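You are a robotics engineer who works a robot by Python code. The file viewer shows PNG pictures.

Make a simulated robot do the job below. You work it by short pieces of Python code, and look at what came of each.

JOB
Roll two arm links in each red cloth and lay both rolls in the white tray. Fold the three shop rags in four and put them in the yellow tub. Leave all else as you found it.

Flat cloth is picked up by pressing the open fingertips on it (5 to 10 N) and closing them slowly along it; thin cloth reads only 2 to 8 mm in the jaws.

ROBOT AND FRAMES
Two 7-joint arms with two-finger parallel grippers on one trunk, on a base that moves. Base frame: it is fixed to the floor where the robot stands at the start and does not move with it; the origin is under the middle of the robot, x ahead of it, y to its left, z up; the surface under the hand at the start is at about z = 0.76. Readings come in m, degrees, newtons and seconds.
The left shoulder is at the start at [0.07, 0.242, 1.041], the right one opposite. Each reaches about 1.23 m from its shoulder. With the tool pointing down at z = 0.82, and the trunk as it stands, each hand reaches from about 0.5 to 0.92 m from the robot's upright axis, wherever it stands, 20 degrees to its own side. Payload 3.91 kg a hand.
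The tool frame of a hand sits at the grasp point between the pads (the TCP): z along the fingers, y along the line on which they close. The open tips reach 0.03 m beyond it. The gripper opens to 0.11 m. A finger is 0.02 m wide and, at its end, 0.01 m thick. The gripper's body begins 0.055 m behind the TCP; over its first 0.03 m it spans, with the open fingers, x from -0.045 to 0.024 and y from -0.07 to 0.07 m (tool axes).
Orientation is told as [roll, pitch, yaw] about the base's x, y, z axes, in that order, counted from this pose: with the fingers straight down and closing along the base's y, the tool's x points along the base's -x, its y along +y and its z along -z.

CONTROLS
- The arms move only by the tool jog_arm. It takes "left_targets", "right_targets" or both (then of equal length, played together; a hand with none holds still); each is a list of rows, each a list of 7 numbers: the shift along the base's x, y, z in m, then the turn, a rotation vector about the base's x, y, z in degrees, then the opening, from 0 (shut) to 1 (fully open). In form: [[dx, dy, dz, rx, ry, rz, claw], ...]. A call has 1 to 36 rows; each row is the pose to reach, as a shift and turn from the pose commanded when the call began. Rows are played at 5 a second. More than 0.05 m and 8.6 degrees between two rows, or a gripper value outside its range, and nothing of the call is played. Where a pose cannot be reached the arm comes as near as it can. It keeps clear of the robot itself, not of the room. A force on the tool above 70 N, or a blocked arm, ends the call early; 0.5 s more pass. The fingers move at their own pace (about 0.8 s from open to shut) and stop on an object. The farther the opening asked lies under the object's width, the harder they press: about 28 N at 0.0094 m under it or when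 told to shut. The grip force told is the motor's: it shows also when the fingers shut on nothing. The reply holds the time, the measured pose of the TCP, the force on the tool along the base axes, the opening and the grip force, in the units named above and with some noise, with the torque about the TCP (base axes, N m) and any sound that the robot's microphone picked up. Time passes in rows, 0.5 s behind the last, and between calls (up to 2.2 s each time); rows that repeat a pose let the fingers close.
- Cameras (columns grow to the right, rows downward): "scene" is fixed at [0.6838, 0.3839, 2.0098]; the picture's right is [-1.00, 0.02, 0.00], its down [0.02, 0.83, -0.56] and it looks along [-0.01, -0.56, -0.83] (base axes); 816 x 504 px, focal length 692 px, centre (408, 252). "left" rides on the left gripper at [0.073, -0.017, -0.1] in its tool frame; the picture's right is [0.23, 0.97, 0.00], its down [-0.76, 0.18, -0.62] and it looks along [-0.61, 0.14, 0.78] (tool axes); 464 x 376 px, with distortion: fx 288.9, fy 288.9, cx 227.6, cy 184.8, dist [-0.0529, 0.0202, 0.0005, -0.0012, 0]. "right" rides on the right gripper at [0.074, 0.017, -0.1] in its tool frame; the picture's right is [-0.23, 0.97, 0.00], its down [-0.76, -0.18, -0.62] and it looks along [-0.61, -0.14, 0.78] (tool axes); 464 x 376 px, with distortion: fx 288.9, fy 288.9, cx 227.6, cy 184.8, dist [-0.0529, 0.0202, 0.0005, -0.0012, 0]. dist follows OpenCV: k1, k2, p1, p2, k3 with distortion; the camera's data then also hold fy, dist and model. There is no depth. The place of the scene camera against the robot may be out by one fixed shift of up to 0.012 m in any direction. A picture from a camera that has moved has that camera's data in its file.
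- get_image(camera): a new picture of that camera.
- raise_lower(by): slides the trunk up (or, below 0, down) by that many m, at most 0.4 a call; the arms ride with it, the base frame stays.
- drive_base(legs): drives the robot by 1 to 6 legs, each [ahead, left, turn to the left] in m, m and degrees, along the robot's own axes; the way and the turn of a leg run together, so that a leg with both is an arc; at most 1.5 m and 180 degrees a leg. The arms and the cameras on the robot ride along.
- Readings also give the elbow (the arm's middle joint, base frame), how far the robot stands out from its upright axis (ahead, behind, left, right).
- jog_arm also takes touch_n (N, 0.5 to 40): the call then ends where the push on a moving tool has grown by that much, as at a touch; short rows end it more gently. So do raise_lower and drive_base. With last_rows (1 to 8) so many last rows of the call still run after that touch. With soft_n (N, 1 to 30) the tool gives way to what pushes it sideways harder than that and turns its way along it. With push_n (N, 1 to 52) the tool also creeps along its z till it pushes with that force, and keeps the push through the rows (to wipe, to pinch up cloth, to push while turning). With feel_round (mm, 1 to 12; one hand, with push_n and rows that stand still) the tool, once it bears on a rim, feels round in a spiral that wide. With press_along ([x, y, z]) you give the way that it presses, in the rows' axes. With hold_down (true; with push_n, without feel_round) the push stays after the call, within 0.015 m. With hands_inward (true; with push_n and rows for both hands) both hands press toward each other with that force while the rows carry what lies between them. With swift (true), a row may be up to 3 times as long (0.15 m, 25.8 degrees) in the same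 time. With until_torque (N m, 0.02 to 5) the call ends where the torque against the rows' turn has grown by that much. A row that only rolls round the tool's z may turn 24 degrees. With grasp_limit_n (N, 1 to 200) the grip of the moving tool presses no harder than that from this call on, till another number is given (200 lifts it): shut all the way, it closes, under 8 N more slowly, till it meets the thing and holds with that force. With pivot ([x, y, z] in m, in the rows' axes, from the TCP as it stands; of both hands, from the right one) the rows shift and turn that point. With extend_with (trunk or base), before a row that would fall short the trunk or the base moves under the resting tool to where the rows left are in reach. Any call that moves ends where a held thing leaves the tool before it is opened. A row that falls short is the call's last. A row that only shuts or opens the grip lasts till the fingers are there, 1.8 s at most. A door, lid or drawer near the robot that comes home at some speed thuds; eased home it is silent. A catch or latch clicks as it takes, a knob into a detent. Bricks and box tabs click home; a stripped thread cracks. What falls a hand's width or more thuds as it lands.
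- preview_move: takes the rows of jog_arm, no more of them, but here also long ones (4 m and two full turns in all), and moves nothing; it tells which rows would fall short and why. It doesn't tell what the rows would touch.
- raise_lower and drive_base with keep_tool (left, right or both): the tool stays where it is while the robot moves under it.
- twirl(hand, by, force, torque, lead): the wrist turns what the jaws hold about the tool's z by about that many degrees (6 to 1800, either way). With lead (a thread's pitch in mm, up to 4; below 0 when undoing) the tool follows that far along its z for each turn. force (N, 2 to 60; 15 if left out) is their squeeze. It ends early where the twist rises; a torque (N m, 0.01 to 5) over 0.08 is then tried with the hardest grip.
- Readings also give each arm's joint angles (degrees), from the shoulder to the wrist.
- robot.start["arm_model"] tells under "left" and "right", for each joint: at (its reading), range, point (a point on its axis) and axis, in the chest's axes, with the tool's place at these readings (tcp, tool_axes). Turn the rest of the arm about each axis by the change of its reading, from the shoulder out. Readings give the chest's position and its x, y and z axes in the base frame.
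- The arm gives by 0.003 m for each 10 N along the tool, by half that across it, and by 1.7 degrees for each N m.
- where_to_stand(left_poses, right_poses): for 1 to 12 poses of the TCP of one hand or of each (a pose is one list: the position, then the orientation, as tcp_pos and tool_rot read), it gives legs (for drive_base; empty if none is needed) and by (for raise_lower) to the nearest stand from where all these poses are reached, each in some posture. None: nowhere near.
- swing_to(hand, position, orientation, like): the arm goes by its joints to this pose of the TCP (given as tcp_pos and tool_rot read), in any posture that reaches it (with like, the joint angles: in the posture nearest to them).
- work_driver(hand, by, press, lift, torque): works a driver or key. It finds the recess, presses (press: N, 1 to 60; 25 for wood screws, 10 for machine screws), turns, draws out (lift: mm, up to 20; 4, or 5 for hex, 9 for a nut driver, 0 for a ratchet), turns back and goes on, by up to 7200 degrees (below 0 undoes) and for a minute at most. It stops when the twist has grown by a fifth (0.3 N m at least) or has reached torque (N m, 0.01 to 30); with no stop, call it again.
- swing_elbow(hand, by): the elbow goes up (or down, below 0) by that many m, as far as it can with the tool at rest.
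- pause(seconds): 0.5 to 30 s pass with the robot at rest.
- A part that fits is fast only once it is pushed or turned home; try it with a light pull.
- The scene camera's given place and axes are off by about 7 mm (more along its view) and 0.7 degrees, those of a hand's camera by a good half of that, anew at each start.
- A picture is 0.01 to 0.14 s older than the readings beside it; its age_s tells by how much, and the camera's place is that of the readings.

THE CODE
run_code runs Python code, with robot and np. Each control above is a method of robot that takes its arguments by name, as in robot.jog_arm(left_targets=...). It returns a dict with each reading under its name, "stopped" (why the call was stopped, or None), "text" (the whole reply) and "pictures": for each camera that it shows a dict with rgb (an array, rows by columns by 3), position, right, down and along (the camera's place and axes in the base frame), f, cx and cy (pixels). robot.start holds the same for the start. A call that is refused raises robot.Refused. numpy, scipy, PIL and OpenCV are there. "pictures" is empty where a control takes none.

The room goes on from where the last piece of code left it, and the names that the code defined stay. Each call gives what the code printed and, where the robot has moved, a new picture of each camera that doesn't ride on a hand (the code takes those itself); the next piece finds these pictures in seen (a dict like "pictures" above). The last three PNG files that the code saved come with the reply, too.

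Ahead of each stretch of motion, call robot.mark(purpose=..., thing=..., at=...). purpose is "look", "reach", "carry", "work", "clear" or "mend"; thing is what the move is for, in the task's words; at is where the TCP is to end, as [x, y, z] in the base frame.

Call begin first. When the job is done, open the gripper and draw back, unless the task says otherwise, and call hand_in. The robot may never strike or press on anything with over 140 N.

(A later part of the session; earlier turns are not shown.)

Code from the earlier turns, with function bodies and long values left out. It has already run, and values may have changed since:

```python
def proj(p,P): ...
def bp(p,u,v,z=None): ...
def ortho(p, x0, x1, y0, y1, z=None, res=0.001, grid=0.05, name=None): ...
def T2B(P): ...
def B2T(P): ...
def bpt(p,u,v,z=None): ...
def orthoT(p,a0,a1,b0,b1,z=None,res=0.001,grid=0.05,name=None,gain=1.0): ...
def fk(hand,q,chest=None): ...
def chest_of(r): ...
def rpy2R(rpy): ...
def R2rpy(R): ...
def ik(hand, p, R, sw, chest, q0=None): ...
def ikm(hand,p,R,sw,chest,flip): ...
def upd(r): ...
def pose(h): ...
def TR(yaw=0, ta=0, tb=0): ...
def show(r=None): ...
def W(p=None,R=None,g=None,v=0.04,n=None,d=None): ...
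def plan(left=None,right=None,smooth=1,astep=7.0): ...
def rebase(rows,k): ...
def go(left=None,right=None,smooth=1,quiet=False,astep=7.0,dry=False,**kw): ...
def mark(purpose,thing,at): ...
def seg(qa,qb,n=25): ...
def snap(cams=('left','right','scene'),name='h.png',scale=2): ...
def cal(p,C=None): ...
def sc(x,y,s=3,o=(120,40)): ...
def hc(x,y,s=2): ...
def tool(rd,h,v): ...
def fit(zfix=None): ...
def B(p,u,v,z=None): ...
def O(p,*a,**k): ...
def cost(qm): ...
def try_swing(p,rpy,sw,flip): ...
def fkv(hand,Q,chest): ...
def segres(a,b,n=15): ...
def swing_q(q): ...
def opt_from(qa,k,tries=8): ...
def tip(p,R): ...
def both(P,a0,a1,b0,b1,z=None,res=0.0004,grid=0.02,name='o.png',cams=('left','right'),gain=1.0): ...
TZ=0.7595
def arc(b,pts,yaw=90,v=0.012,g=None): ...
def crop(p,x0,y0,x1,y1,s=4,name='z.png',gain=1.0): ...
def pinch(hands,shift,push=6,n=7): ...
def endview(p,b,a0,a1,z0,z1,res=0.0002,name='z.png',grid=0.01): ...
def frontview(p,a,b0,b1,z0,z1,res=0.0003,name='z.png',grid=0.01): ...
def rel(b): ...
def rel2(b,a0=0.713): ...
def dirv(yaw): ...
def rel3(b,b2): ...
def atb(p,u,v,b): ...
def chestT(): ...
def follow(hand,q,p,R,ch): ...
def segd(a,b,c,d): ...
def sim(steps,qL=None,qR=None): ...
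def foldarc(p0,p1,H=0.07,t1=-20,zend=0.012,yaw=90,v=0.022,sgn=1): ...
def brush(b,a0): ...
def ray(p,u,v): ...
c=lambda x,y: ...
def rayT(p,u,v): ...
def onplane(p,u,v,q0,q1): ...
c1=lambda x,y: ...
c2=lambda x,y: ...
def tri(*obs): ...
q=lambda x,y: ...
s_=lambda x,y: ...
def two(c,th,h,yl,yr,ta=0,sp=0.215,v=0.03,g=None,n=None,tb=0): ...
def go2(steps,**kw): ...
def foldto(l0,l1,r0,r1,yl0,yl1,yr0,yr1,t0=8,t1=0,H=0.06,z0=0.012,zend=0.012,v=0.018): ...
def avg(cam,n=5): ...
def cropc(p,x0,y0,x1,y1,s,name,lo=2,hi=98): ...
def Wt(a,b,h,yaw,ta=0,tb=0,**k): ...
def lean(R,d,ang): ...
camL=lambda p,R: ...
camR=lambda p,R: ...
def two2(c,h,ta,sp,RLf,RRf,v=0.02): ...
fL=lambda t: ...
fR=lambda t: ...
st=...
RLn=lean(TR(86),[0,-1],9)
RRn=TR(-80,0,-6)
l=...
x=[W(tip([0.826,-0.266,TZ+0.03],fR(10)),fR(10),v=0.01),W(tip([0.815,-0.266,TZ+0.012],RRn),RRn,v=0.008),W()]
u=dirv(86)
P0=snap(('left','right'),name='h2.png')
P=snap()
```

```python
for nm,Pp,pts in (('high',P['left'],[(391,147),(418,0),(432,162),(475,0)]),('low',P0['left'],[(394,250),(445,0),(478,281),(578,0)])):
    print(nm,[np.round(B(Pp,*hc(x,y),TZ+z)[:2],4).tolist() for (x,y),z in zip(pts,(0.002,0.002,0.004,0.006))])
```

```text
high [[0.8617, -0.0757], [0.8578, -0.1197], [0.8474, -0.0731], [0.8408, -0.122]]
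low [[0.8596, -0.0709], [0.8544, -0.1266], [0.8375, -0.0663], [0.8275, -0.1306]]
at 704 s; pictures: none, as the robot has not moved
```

```python
RLn=lean(TR(85),[-0.087,-1],8); RRu=TR(-85,0,2)
pl=tip([0.880,-0.095,TZ+0.006],RLn); pr=tip([0.815,-0.266,TZ+0.012],RRu)
print(np.linalg.norm(camL(pl,RLn)-camR(pr,RRu)))
mark('work','green rag: slide the corner out of its pleat',[0.95,-0.09,0.794])
r=go(left=[W(pl+[0.002,0,0.025],RLn,g=0.044,v=0.015),W(pl,v=0.008)],right=[W(pr,RRu),W()],quiet=True)
r=go(left=[W(n=3)],smooth=0,push_n=3.5,quiet=True)
r=go(left=[W(d=[0.075,0.004,0],v=0.01)],right=[W(d=[0.075,0,0],v=0.01)])
P0=snap(('left','right'),name='h2.png')
r=go(left=[W(d=[0,0,0.012],v=0.008),W(d=[-0.035,0.006,0.025],v=0.015)])
P=snap()
both(P,0.60,1.00,-0.34,0.06,z=TZ+0.002,res=0.0006,grid=0.02,name='o.png',gain=1.3,cams=('left','scene'))
```

```text
0.08042554274005886
t 709.3 stopped: None | sound: []
  L [0.9553, -0.0868, 0.7932] rpy [ 0.5  8.  85.6] F [-1.   0.3  5.8] w 0.0439 gf 0.6 el [0.59 0.29 1.07] q [ 77  -6 -89  42 -94  76 -48]
  R [0.8902, -0.267, 0.8017] rpy [ -0.3   1.7 -85.1] F [0.8 0.5 0.1] w 0.0023 gf 27.7 el [ 0.42 -0.45  0.95] q [ 53  42 -48  80  62 -97 111]
t 710.8 stopped: None | sound: []
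  L [0.9204, -0.0811, 0.8278] rpy [-0.   8.  85.4] F [ 0.4  0.1 -0.1] w 0.0436 gf 0.0 el [0.6  0.34 1.08] q [ 79   0 -89  55 -95  77 -40]
  R [0.8898, -0.2671, 0.8016] rpy [ -0.3   1.7 -85.1] F [0.8 0.7 0.1] w 0.0023 gf 28.2 el [ 0.42 -0.45  0.95] q [ 52  42 -48  80  62 -97 111]
at 711 s; pictures: scene, h2.png, h.png, o.png
```

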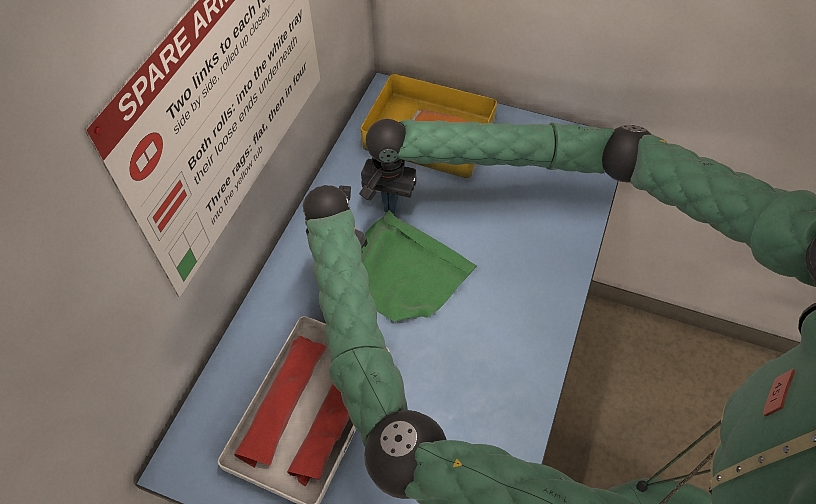

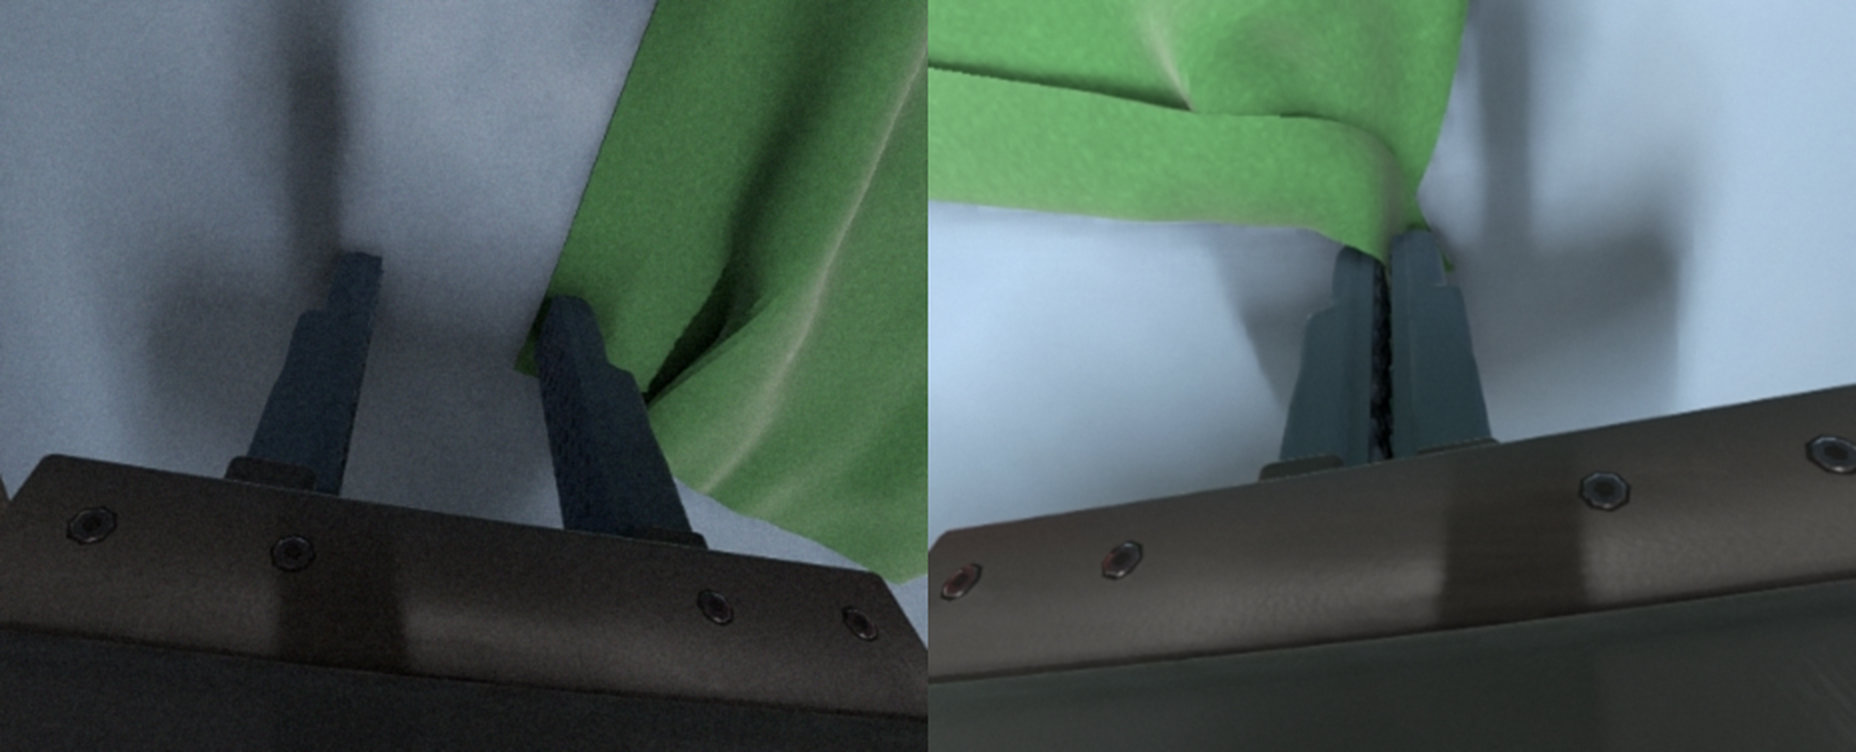

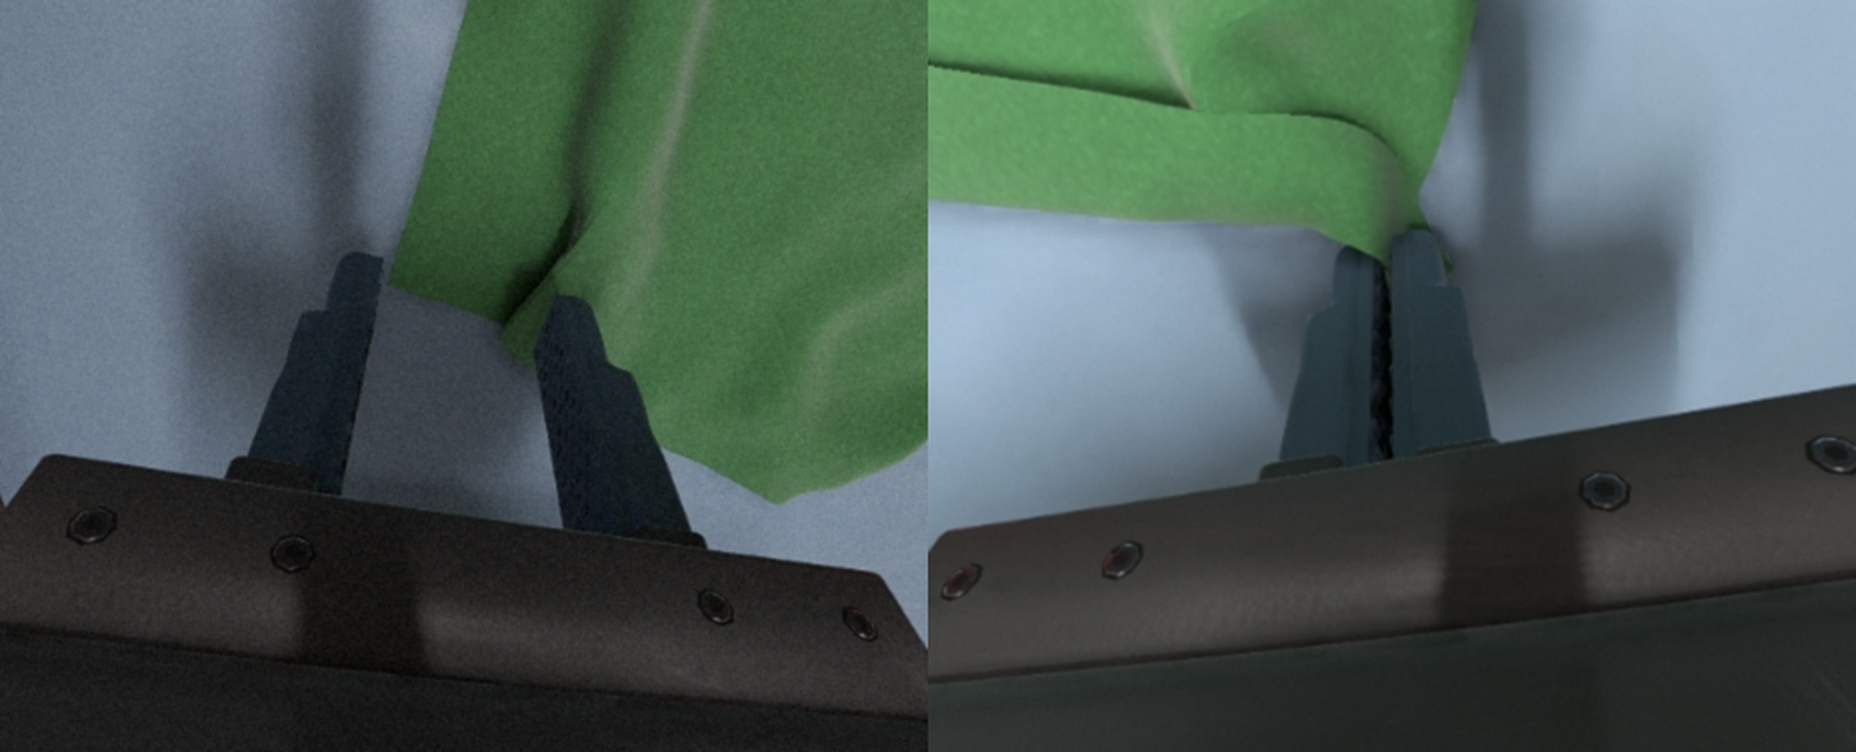

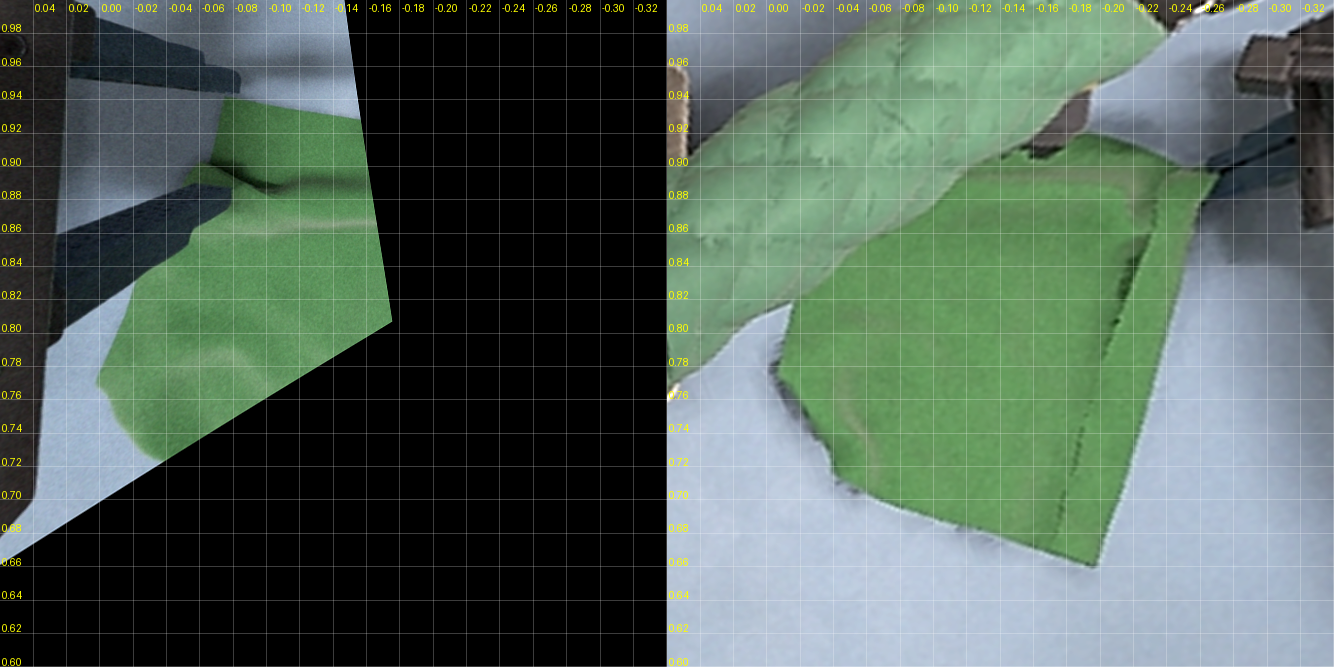

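```python
RRu=TR(-80); u=-dirv(-80)
print(u)
r=go(right=[W([0.890,-0.266,0.7955],RRu,v=0.004)],quiet=True)
r=go(right=[W(n=2),W(d=0.018*u,g=0.042,n=8),W(n=1)],smooth=0,push_n=3)
P0=snap(('right',),name='h2.png')
r=go(right=[W(d=[0,0,0.015],v=0.008),W(d=[-0.015,0,0.045],v=0.02)])
P=snap()
both(P,0.62,1.00,-0.34,0.02,z=TZ+0.002,res=0.0006,grid=0.02,name='o.png',gain=1.2,cams=('scene','right'))
```

```text
[ 0.985  0.174 -0.   ]
t 714.2 stopped: None | sound: []
  L [0.9205, -0.0811, 0.8276] rpy [ 0.1  8.1 85.4] F [ 0.5  0.1 -0.3] w 0.0436 gf 0.0 el [0.6  0.34 1.08] q [ 79   0 -89  55 -95  78 -40]
  R [0.9083, -0.2626, 0.7933] rpy [  0.2   0.3 -79.8] F [-0.2  0.2  3. ] w 0.0419 gf 0.2 el [ 0.43 -0.44  0.96] q [ 54  40 -50  76  60 -96 104]
t 716.1 stopped: None | sound: []
  L [0.9206, -0.0811, 0.8276] rpy [ 0.1  8.1 85.4] F [ 0.5  0.2 -0.3] w 0.0436 gf 0.0 el [0.6  0.34 1.08] q [ 79   0 -89  55 -95  78 -40]
  R [0.8932, -0.2626, 0.8519] rpy [  0.1   0.2 -79.9] F [0.7 0.6 0.1] w 0.0419 gf 0.1 el [ 0.43 -0.45  0.97] q [  55   42  -48   82   62 -101  107]
at 716 s; pictures: scene, h2.png, h.png, o.png
```

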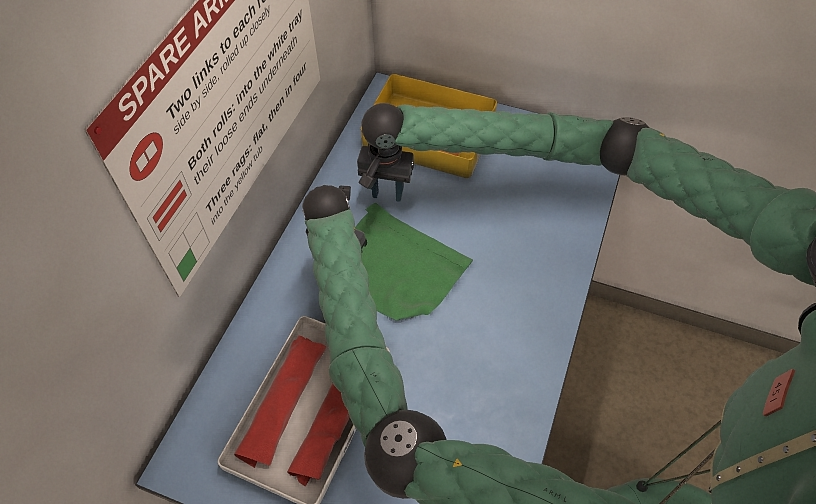

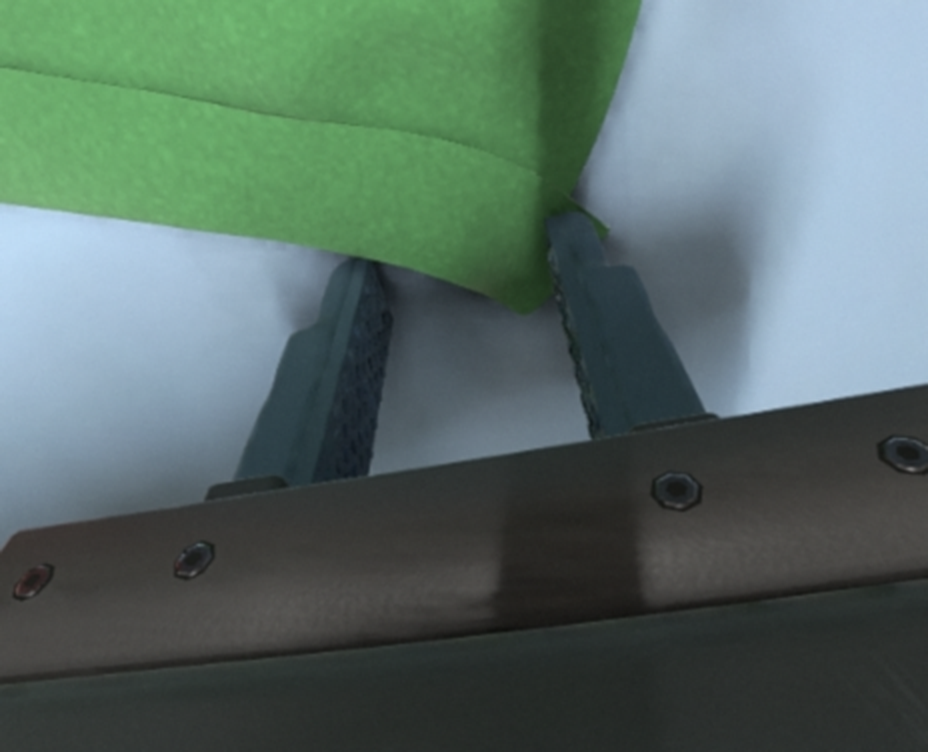

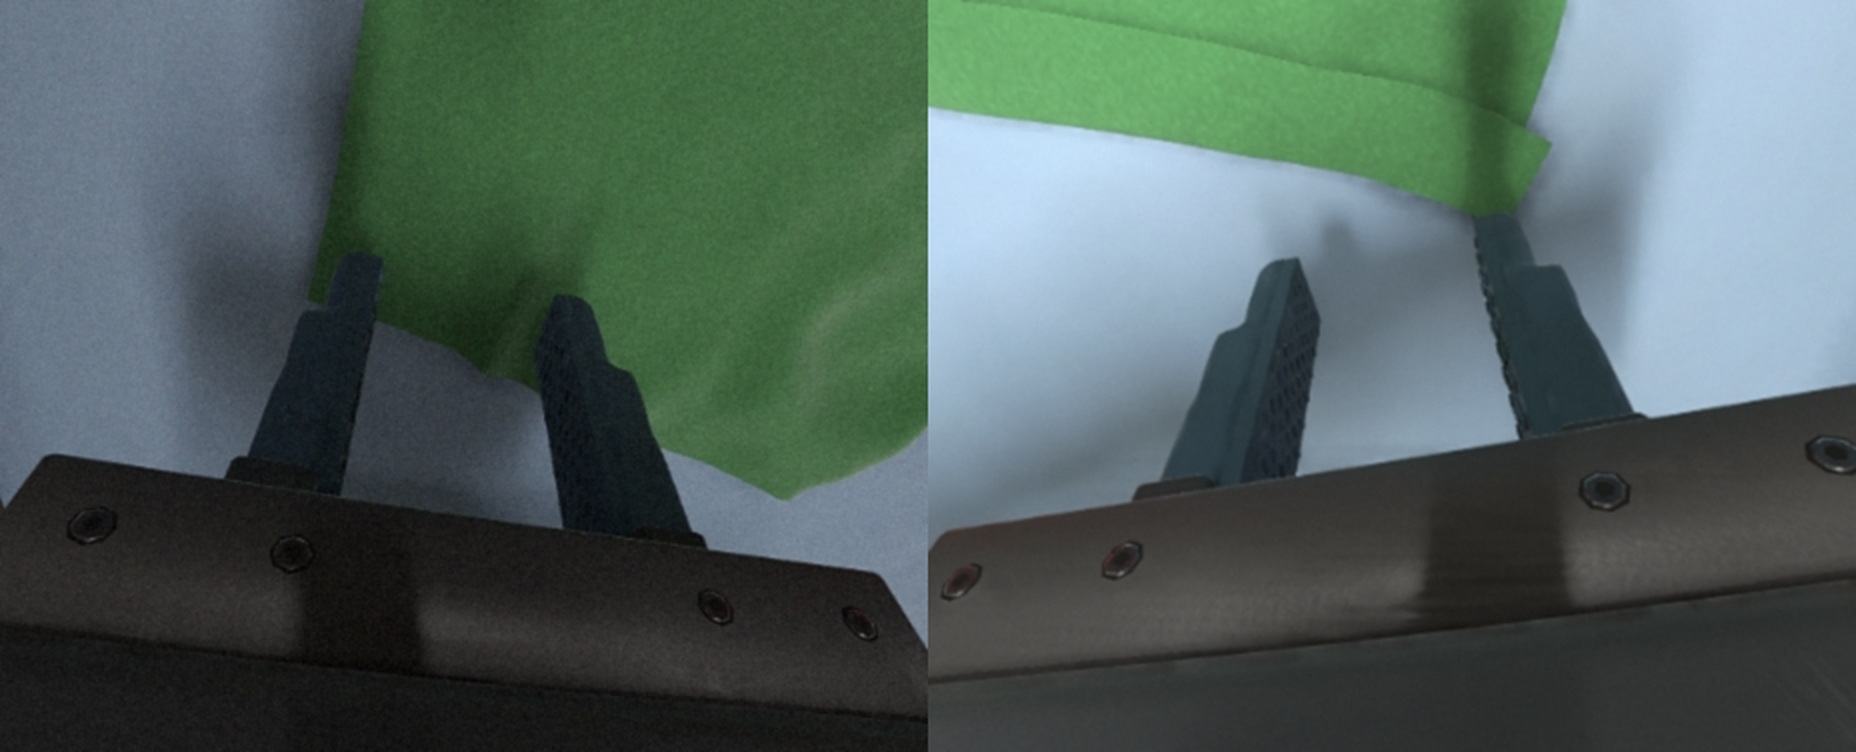

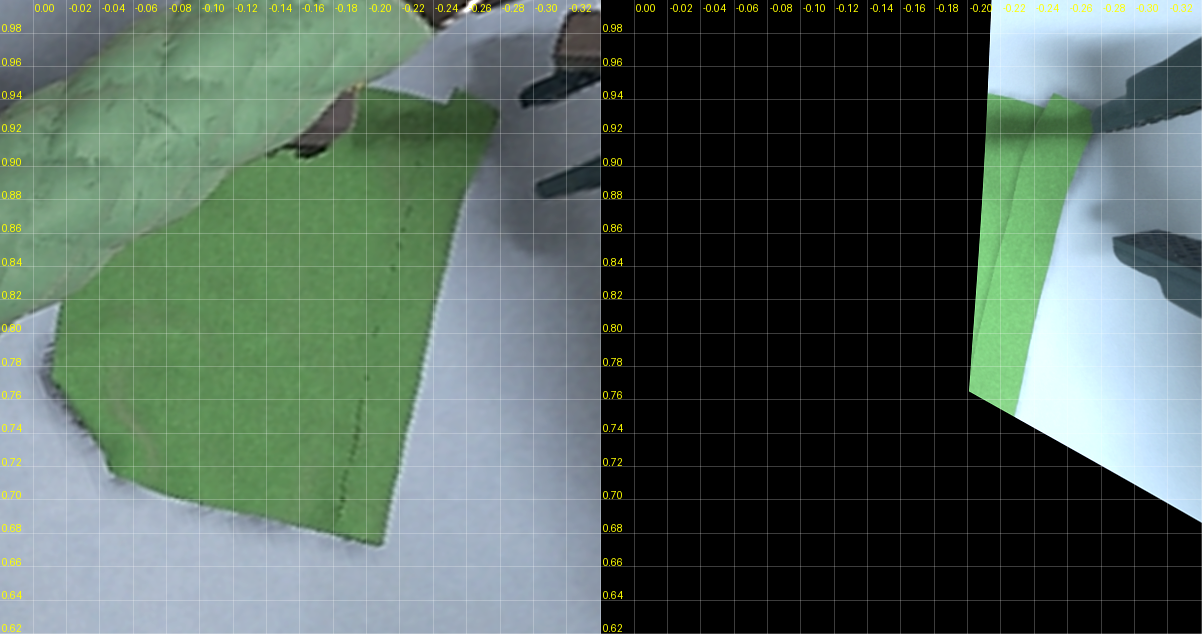

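```python
Lp=P['left']; Rp_=P['right']
c=B(Lp,*hc(309,298),TZ+0.002); e=B(Lp,*hc(365,0),TZ+0.002); s=B(Lp,*hc(455,350),TZ+0.003); print(c.round(4),e.round(4),s.round(4))
for x,y in [(1566,0),(1527,126),(1551,146),(1430,88),(1230,48),(1480,214),(1360,176)]: print((x,y),B(Rp_,*hc(x,y),TZ+0.003).round(4))
RL=lean(TR(81),[-0.156,-0.988],14); RR=lean(TR(78),[0.2,0.98],5)
pl=tip([0.937,-0.083,TZ+0.0068],RL); pr=tip([0.912,-0.219,TZ+0.0048],RR)
print(camL(pl,RL),pr)
sim([(None,([0.89,-0.27,0.86],TR(0))),((pl,RL),(pr+[0,0,0.03],RR)),((pl,RL),(pr,RR))])
```

```text
[ 0.967 -0.067  0.761] [ 0.955 -0.152  0.761] [ 0.917 -0.054  0.762]
(1566, 0) [ 0.944 -0.212  0.762]
(1527, 126) [ 0.936 -0.245  0.762]
(1551, 146) [ 0.944 -0.252  0.762]
(1430, 88) [ 0.906 -0.233  0.762]
(1230, 48) [ 0.848 -0.218  0.762]
(1480, 214) [ 0.922 -0.274  0.762]
(1360, 176) [ 0.883 -0.258  0.762]
[ 0.948 -0.125  0.91 ] [ 0.911 -0.222  0.794]
L [ 0.914 -0.079  0.838] [ 79   0 -89  55 -95  78 -40] el [0.6  0.34 1.08] | R [ 0.89 -0.27  0.86] [ 60  45 -57  80  68 -97  28] el [ 0.43 -0.47  1.  ] minb -0.471 | d 0.193
L [ 0.938 -0.076  0.795] [ 75  -2 -87  47 -92  74 -52] el [0.59 0.32 1.05] | R [ 0.911 -0.222  0.824] [ 63  42 -63  76  72 -89 -49] el [ 0.46 -0.45  1.01] minb -0.471 | d 0.151
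L [ 0.938 -0.076  0.795] [ 75  -2 -87  47 -92  74 -52] el [0.59 0.32 1.05] | R [ 0.911 -0.222  0.794] [ 61  42 -64  75  72 -87 -50] el [ 0.45 -0.45  1.  ] minb -0.448 | d 0.148
at 716 s; pictures: none, as the robot has not moved
```

```python
RR=lean(TR(76),[0.24,0.97],5)
pl=tip([0.9376,-0.081,TZ+0.0068],RL); pr=tip([0.9138,-0.2215,TZ+0.0048],RR)
left=[W(pl+[-0.005,0.004,0.03],RL,g=0.044),W(),W(pl+[0,0,0.008],v=0.012),W(pl,v=0.005)]
right=[W([0.90,-0.268,0.852],TR(0),g=0.044),W(pr+[0,-0.01,0.035],RR),W(pr+[0,0,0.008],v=0.012),W(pr,v=0.005)]
go(left=left,right=right,dry=True)
mark('reach','green rag: far edge',[0.914,-0.22,0.794])
r=go(left=left,right=right,astep=8)
P0=snap(('left','right'),name='h2.png')
```

```text
29 rows; every row is in reach
t 721.8 stopped: None | sound: []
  L [0.9388, -0.0738, 0.7961] rpy [-0.3 13.6 80.8] F [ 0.3 -0.1 -0.1] w 0.0436 gf 0.1 el [0.59 0.34 1.06] q [ 76   0 -87  50 -93  74 -50]
  R [0.9132, -0.224, 0.7954] rpy [ 0.  -5.2 75.8] F [ 0.7  0.6 -0.1] w 0.0449 gf 0.0 el [ 0.45 -0.45  1.  ] q [ 61  43 -64  77  72 -87 -46]
at 722 s; pictures: scene, h2.png
```

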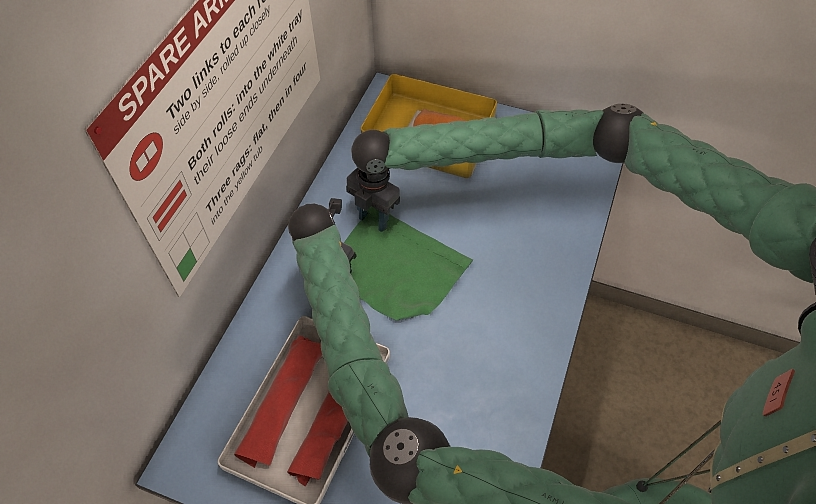

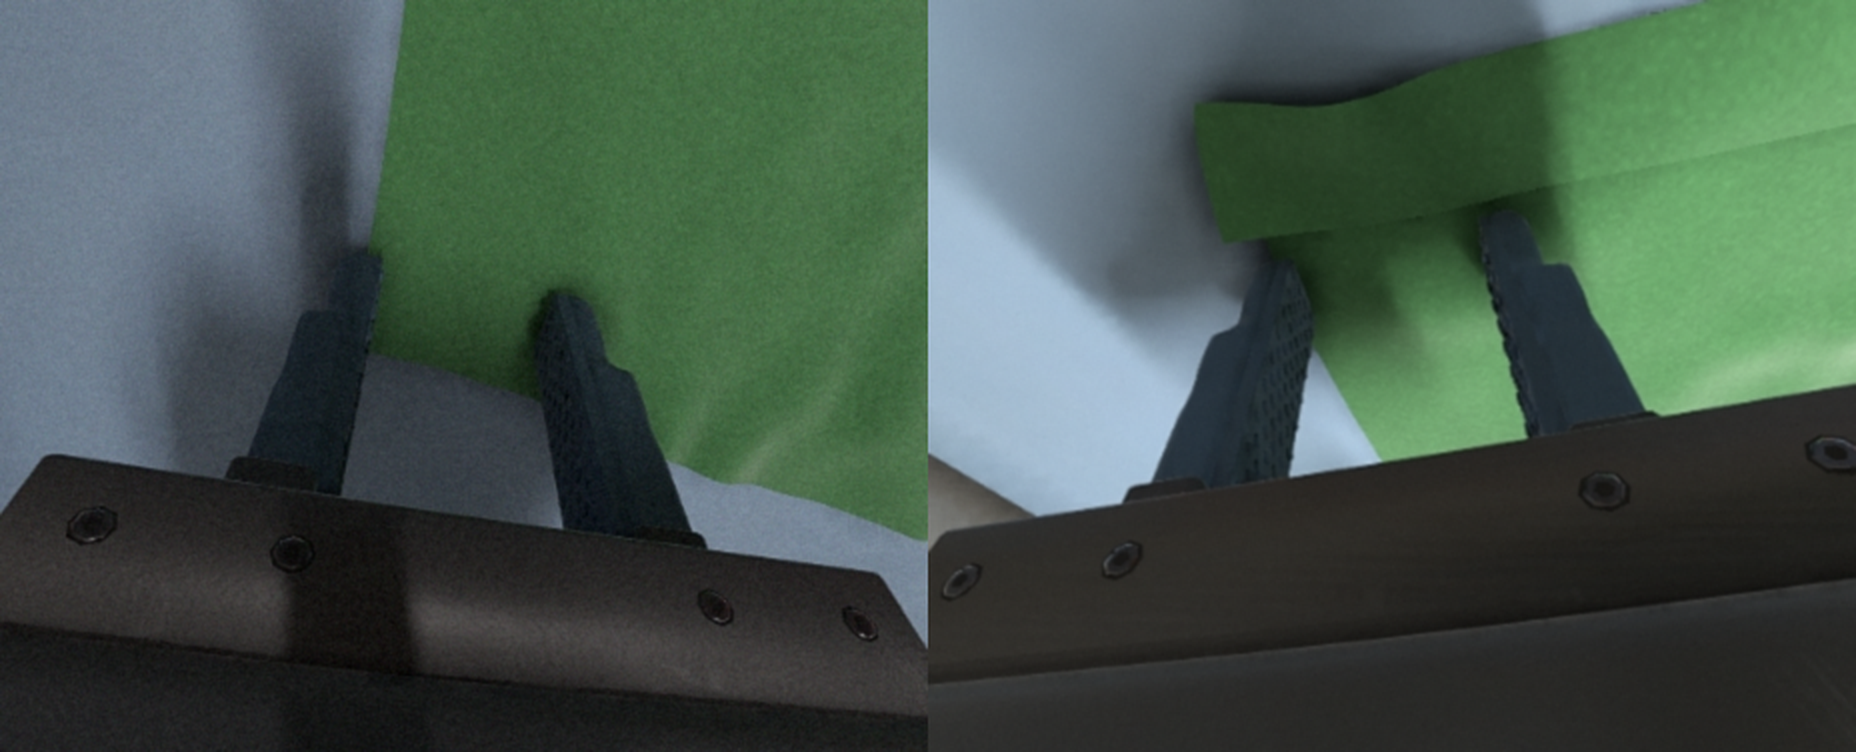

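```python
mark('work','green rag: pinch the far edge',[0.91,-0.22,0.793])
r=go(left=[W(d=[-0.002,0,0],n=1),W(n=3),W(d=-0.004*dirv(81),g=0.0,n=10),W(n=2)],right=[W(d=[0,0.002,0],n=1),W(n=3),W(d=-0.004*dirv(76),g=0.0,n=10),W(n=2)],smooth=0,push_n=7,grasp_limit_n=15)
P=snap(('left','right'))
```

```text
t 730.7 stopped: None | sound: []
  L [0.9329, -0.0744, 0.794] rpy [-0.  13.9 80.7] F [-0.7  0.9  8.8] w 0.0026 gf 13.7 el [0.59 0.34 1.06] q [ 76   0 -87  51 -93  74 -50]
  R [0.9094, -0.2205, 0.793] rpy [ 0.1 -5.  76. ] F [ 2.1 -0.2  6.3] w 0.0026 gf 14.1 el [ 0.44 -0.45  1.  ] q [ 61  42 -64  77  72 -87 -46]
at 731 s; pictures: scene, h.png
```

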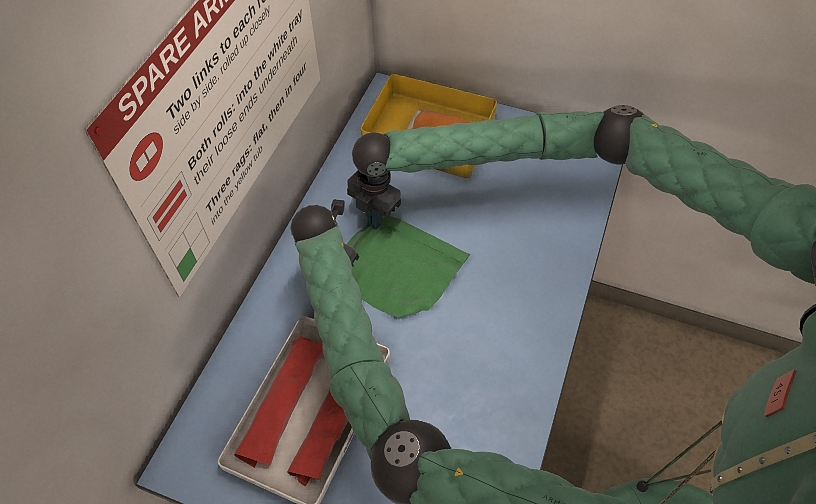

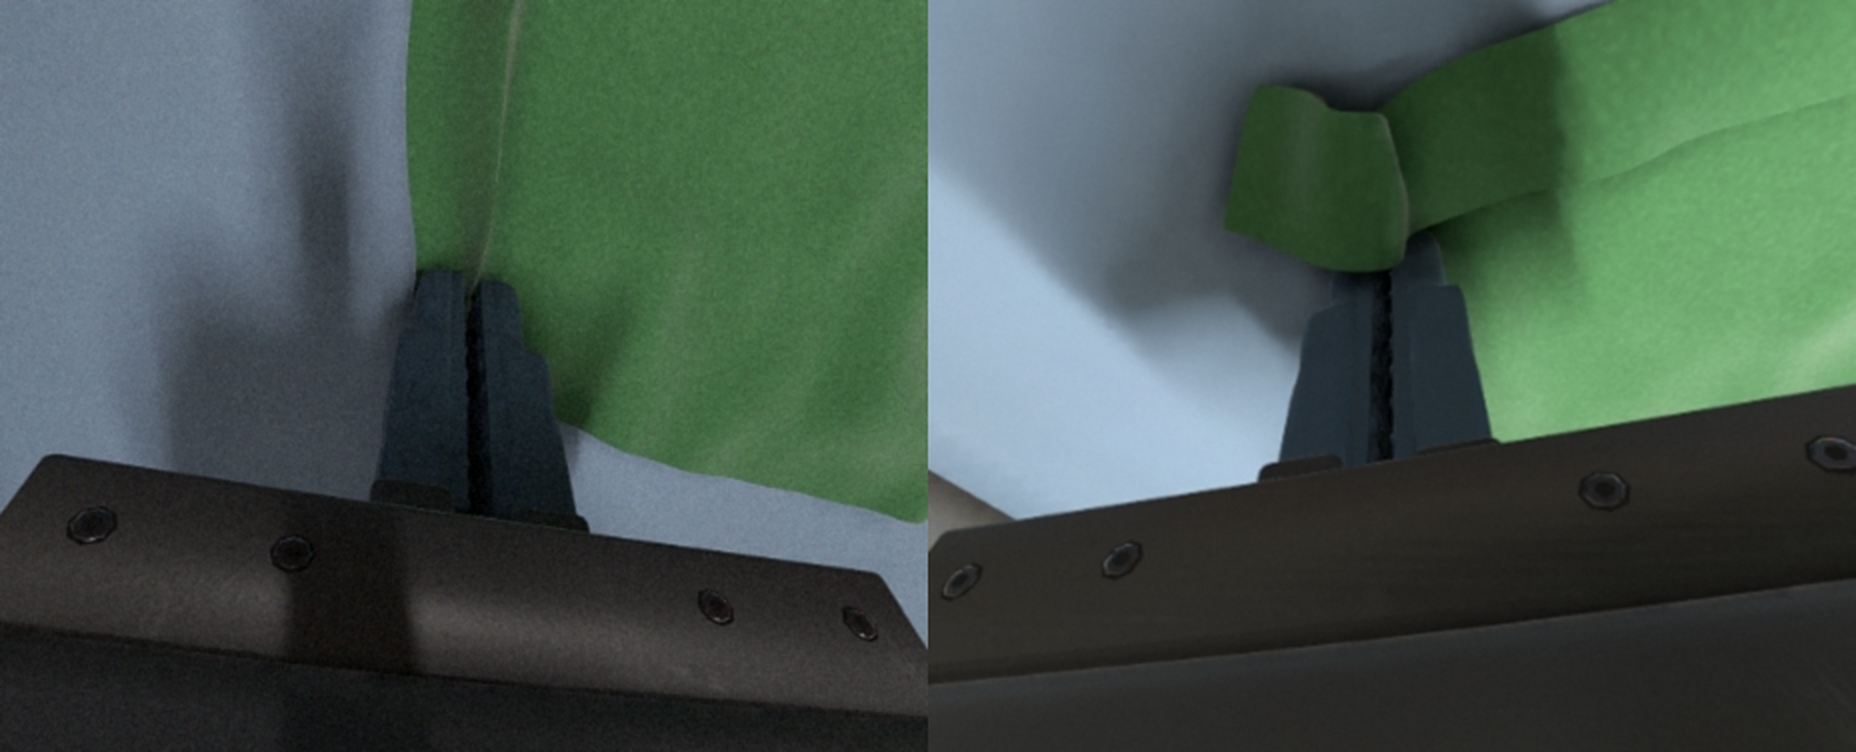

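```python
def tips(h):
    p,R=pose(h); return p+0.03*R[:,2]
tl,tr_=tips('left'),tips('right'); sp=np.linalg.norm((tl-tr_)[:2]); th0=np.degrees(np.arctan2(*(tr_-tl)[1::-1])); c0=(tl+tr_)[:2]/2; print(sp,th0,c0)
def two3(c,th,h,ta,sp,ll=14,lr=5,v=0.025,dh=0):
    e=np.array([np.cos(np.radians(th)),np.sin(np.radians(th))]); c=np.array(c,float); y=th+180
    f=np.array([np.sin(np.radians(y)),-np.cos(np.radians(y))])
    RL=lean(lean(TR(y),e,ll),f,ta); RR=lean(lean(TR(y-3),-e,lr),f,ta)
    return W(tip([*(c-e*sp/2),TZ+h+dh/2],RL),RL,v=v),W(tip([*(c+e*sp/2),TZ+h-dh/2],RR),RR,v=v)
st=[two3(c0+[-0.003,0],th0,0.02,0,sp,v=0.01),two3((0.885,-0.145),-99,0.10,8,sp),two3((0.82,-0.135),-96,0.19,18,sp),two3((0.765,-0.13),-92,0.25,25,sp)]
go2(st,dry=True)
mark('work','green rag: hang it so the hem opens',[0.755,-0.13,1.04])
r=go2(st)
r=upd(robot.pause(seconds=0.6))
P=snap()
```

```text
0.1381184099996561 -99.07764255970898 [ 0.921 -0.15 ]
16 rows; every row is in reach
t 734.2 stopped: None | sound: []
  L [0.7545, -0.0531, 1.0326] rpy [-25.9  12.8  82.1] F [ 0.2  0.2 -0.4] w 0.0026 gf 14.4 el [0.6  0.5  1.19] q [  90   17  -88  103 -114   76   -6]
  R [0.7496, -0.202, 1.0331] rpy [-24.5  -5.9  87.4] F [ 0.5  1.3 -0.2] w 0.0023 gf 14.3 el [ 0.33 -0.57  1.08] q [ 64  61 -55 118  67 -86 -36]
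at 735 s; pictures: scene, h.png
```

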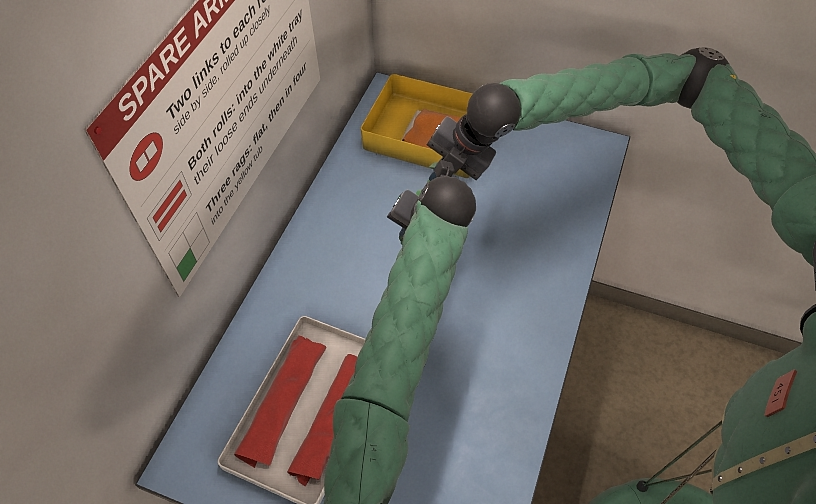

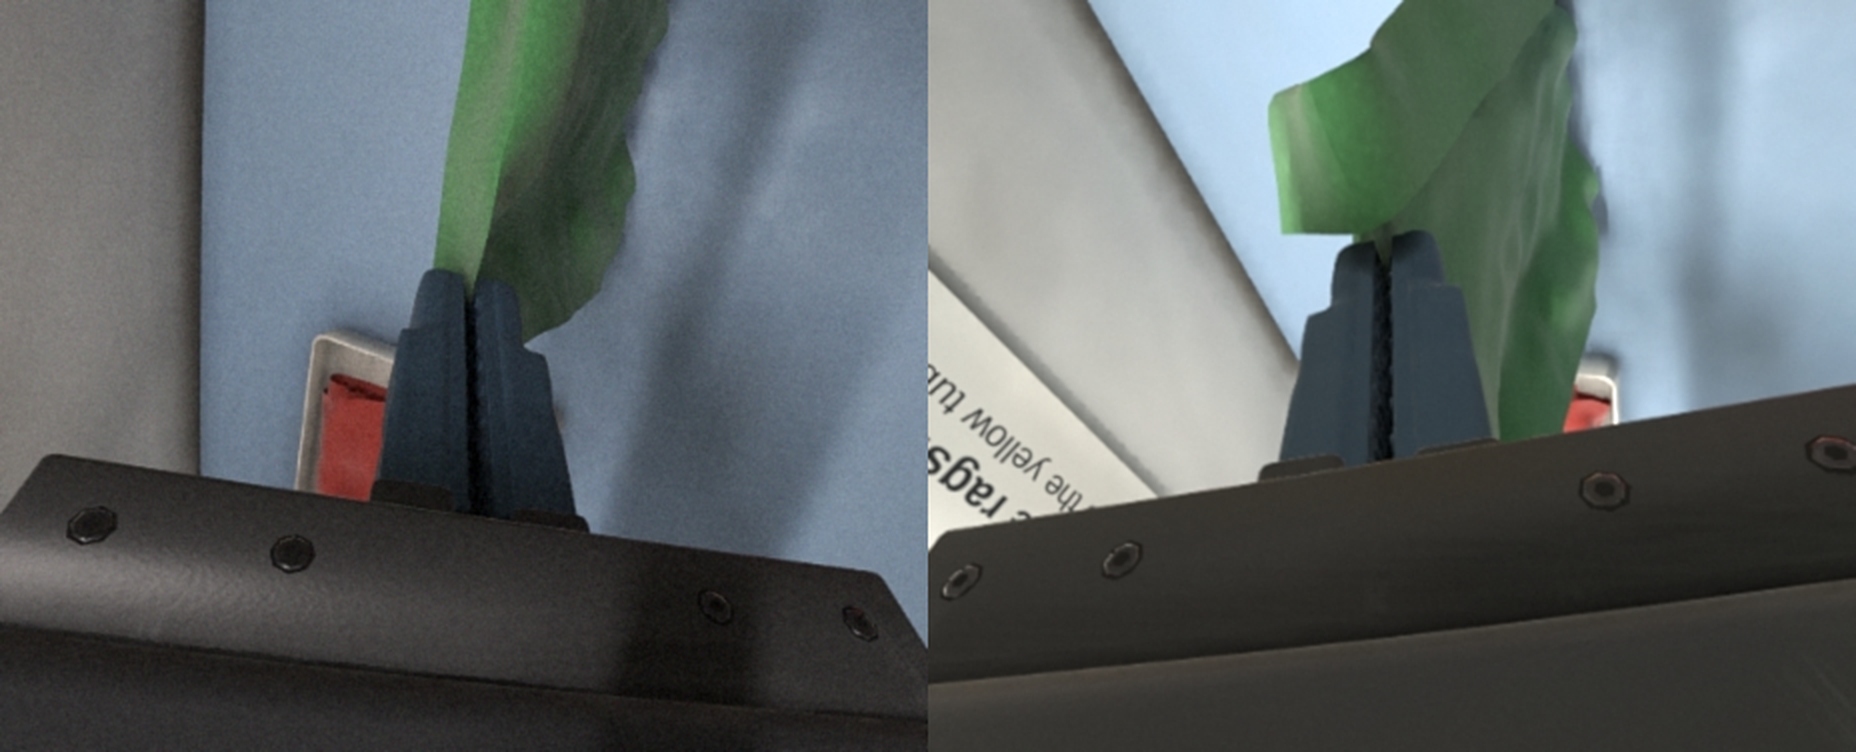

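```python
st=[two3((0.69,-0.13),-91,0.255,27,sp,v=0.02),two3((0.615,-0.13),-90,0.245,28,sp,v=0.018),two3((0.63,-0.13),-90,0.205,26,sp,v=0.014),two3((0.69,-0.13),-90,0.15,22,sp,v=0.02),two3((0.76,-0.13),-90,0.09,15,sp,v=0.02),two3((0.825,-0.13),-90,0.035,7,sp,v=0.02),two3((0.845,-0.13),-90,0.012,0,sp,v=0.012)]
go2(st,dry=True)
r=go2(st[:2]); r=upd(robot.pause(seconds=0.5))
P0=snap(name='h2.png')
crop(P0['scene'],420,150,640,400,s=4,name='z.png',gain=1.2)
```

```text
32 rows; every row is in reach
t 739.1 stopped: None | sound: []
  L [0.6015, -0.0536, 1.0299] rpy [-28.7  12.   83. ] F [ 0.4  0.6 -0.2] w 0.0026 gf 14.3 el [0.6  0.49 1.19] q [  90   16  -89  121 -120   84   13]
  R [0.6011, -0.2017, 1.031] rpy [-28.   -5.8  89.6] F [ 0.5  0.9 -0.2] w 0.0023 gf 13.8 el [ 0.23 -0.62  1.12] q [ 59  75 -54 138  67 -81 -28]
at 740 s; pictures: scene, h2.png, z.png
```

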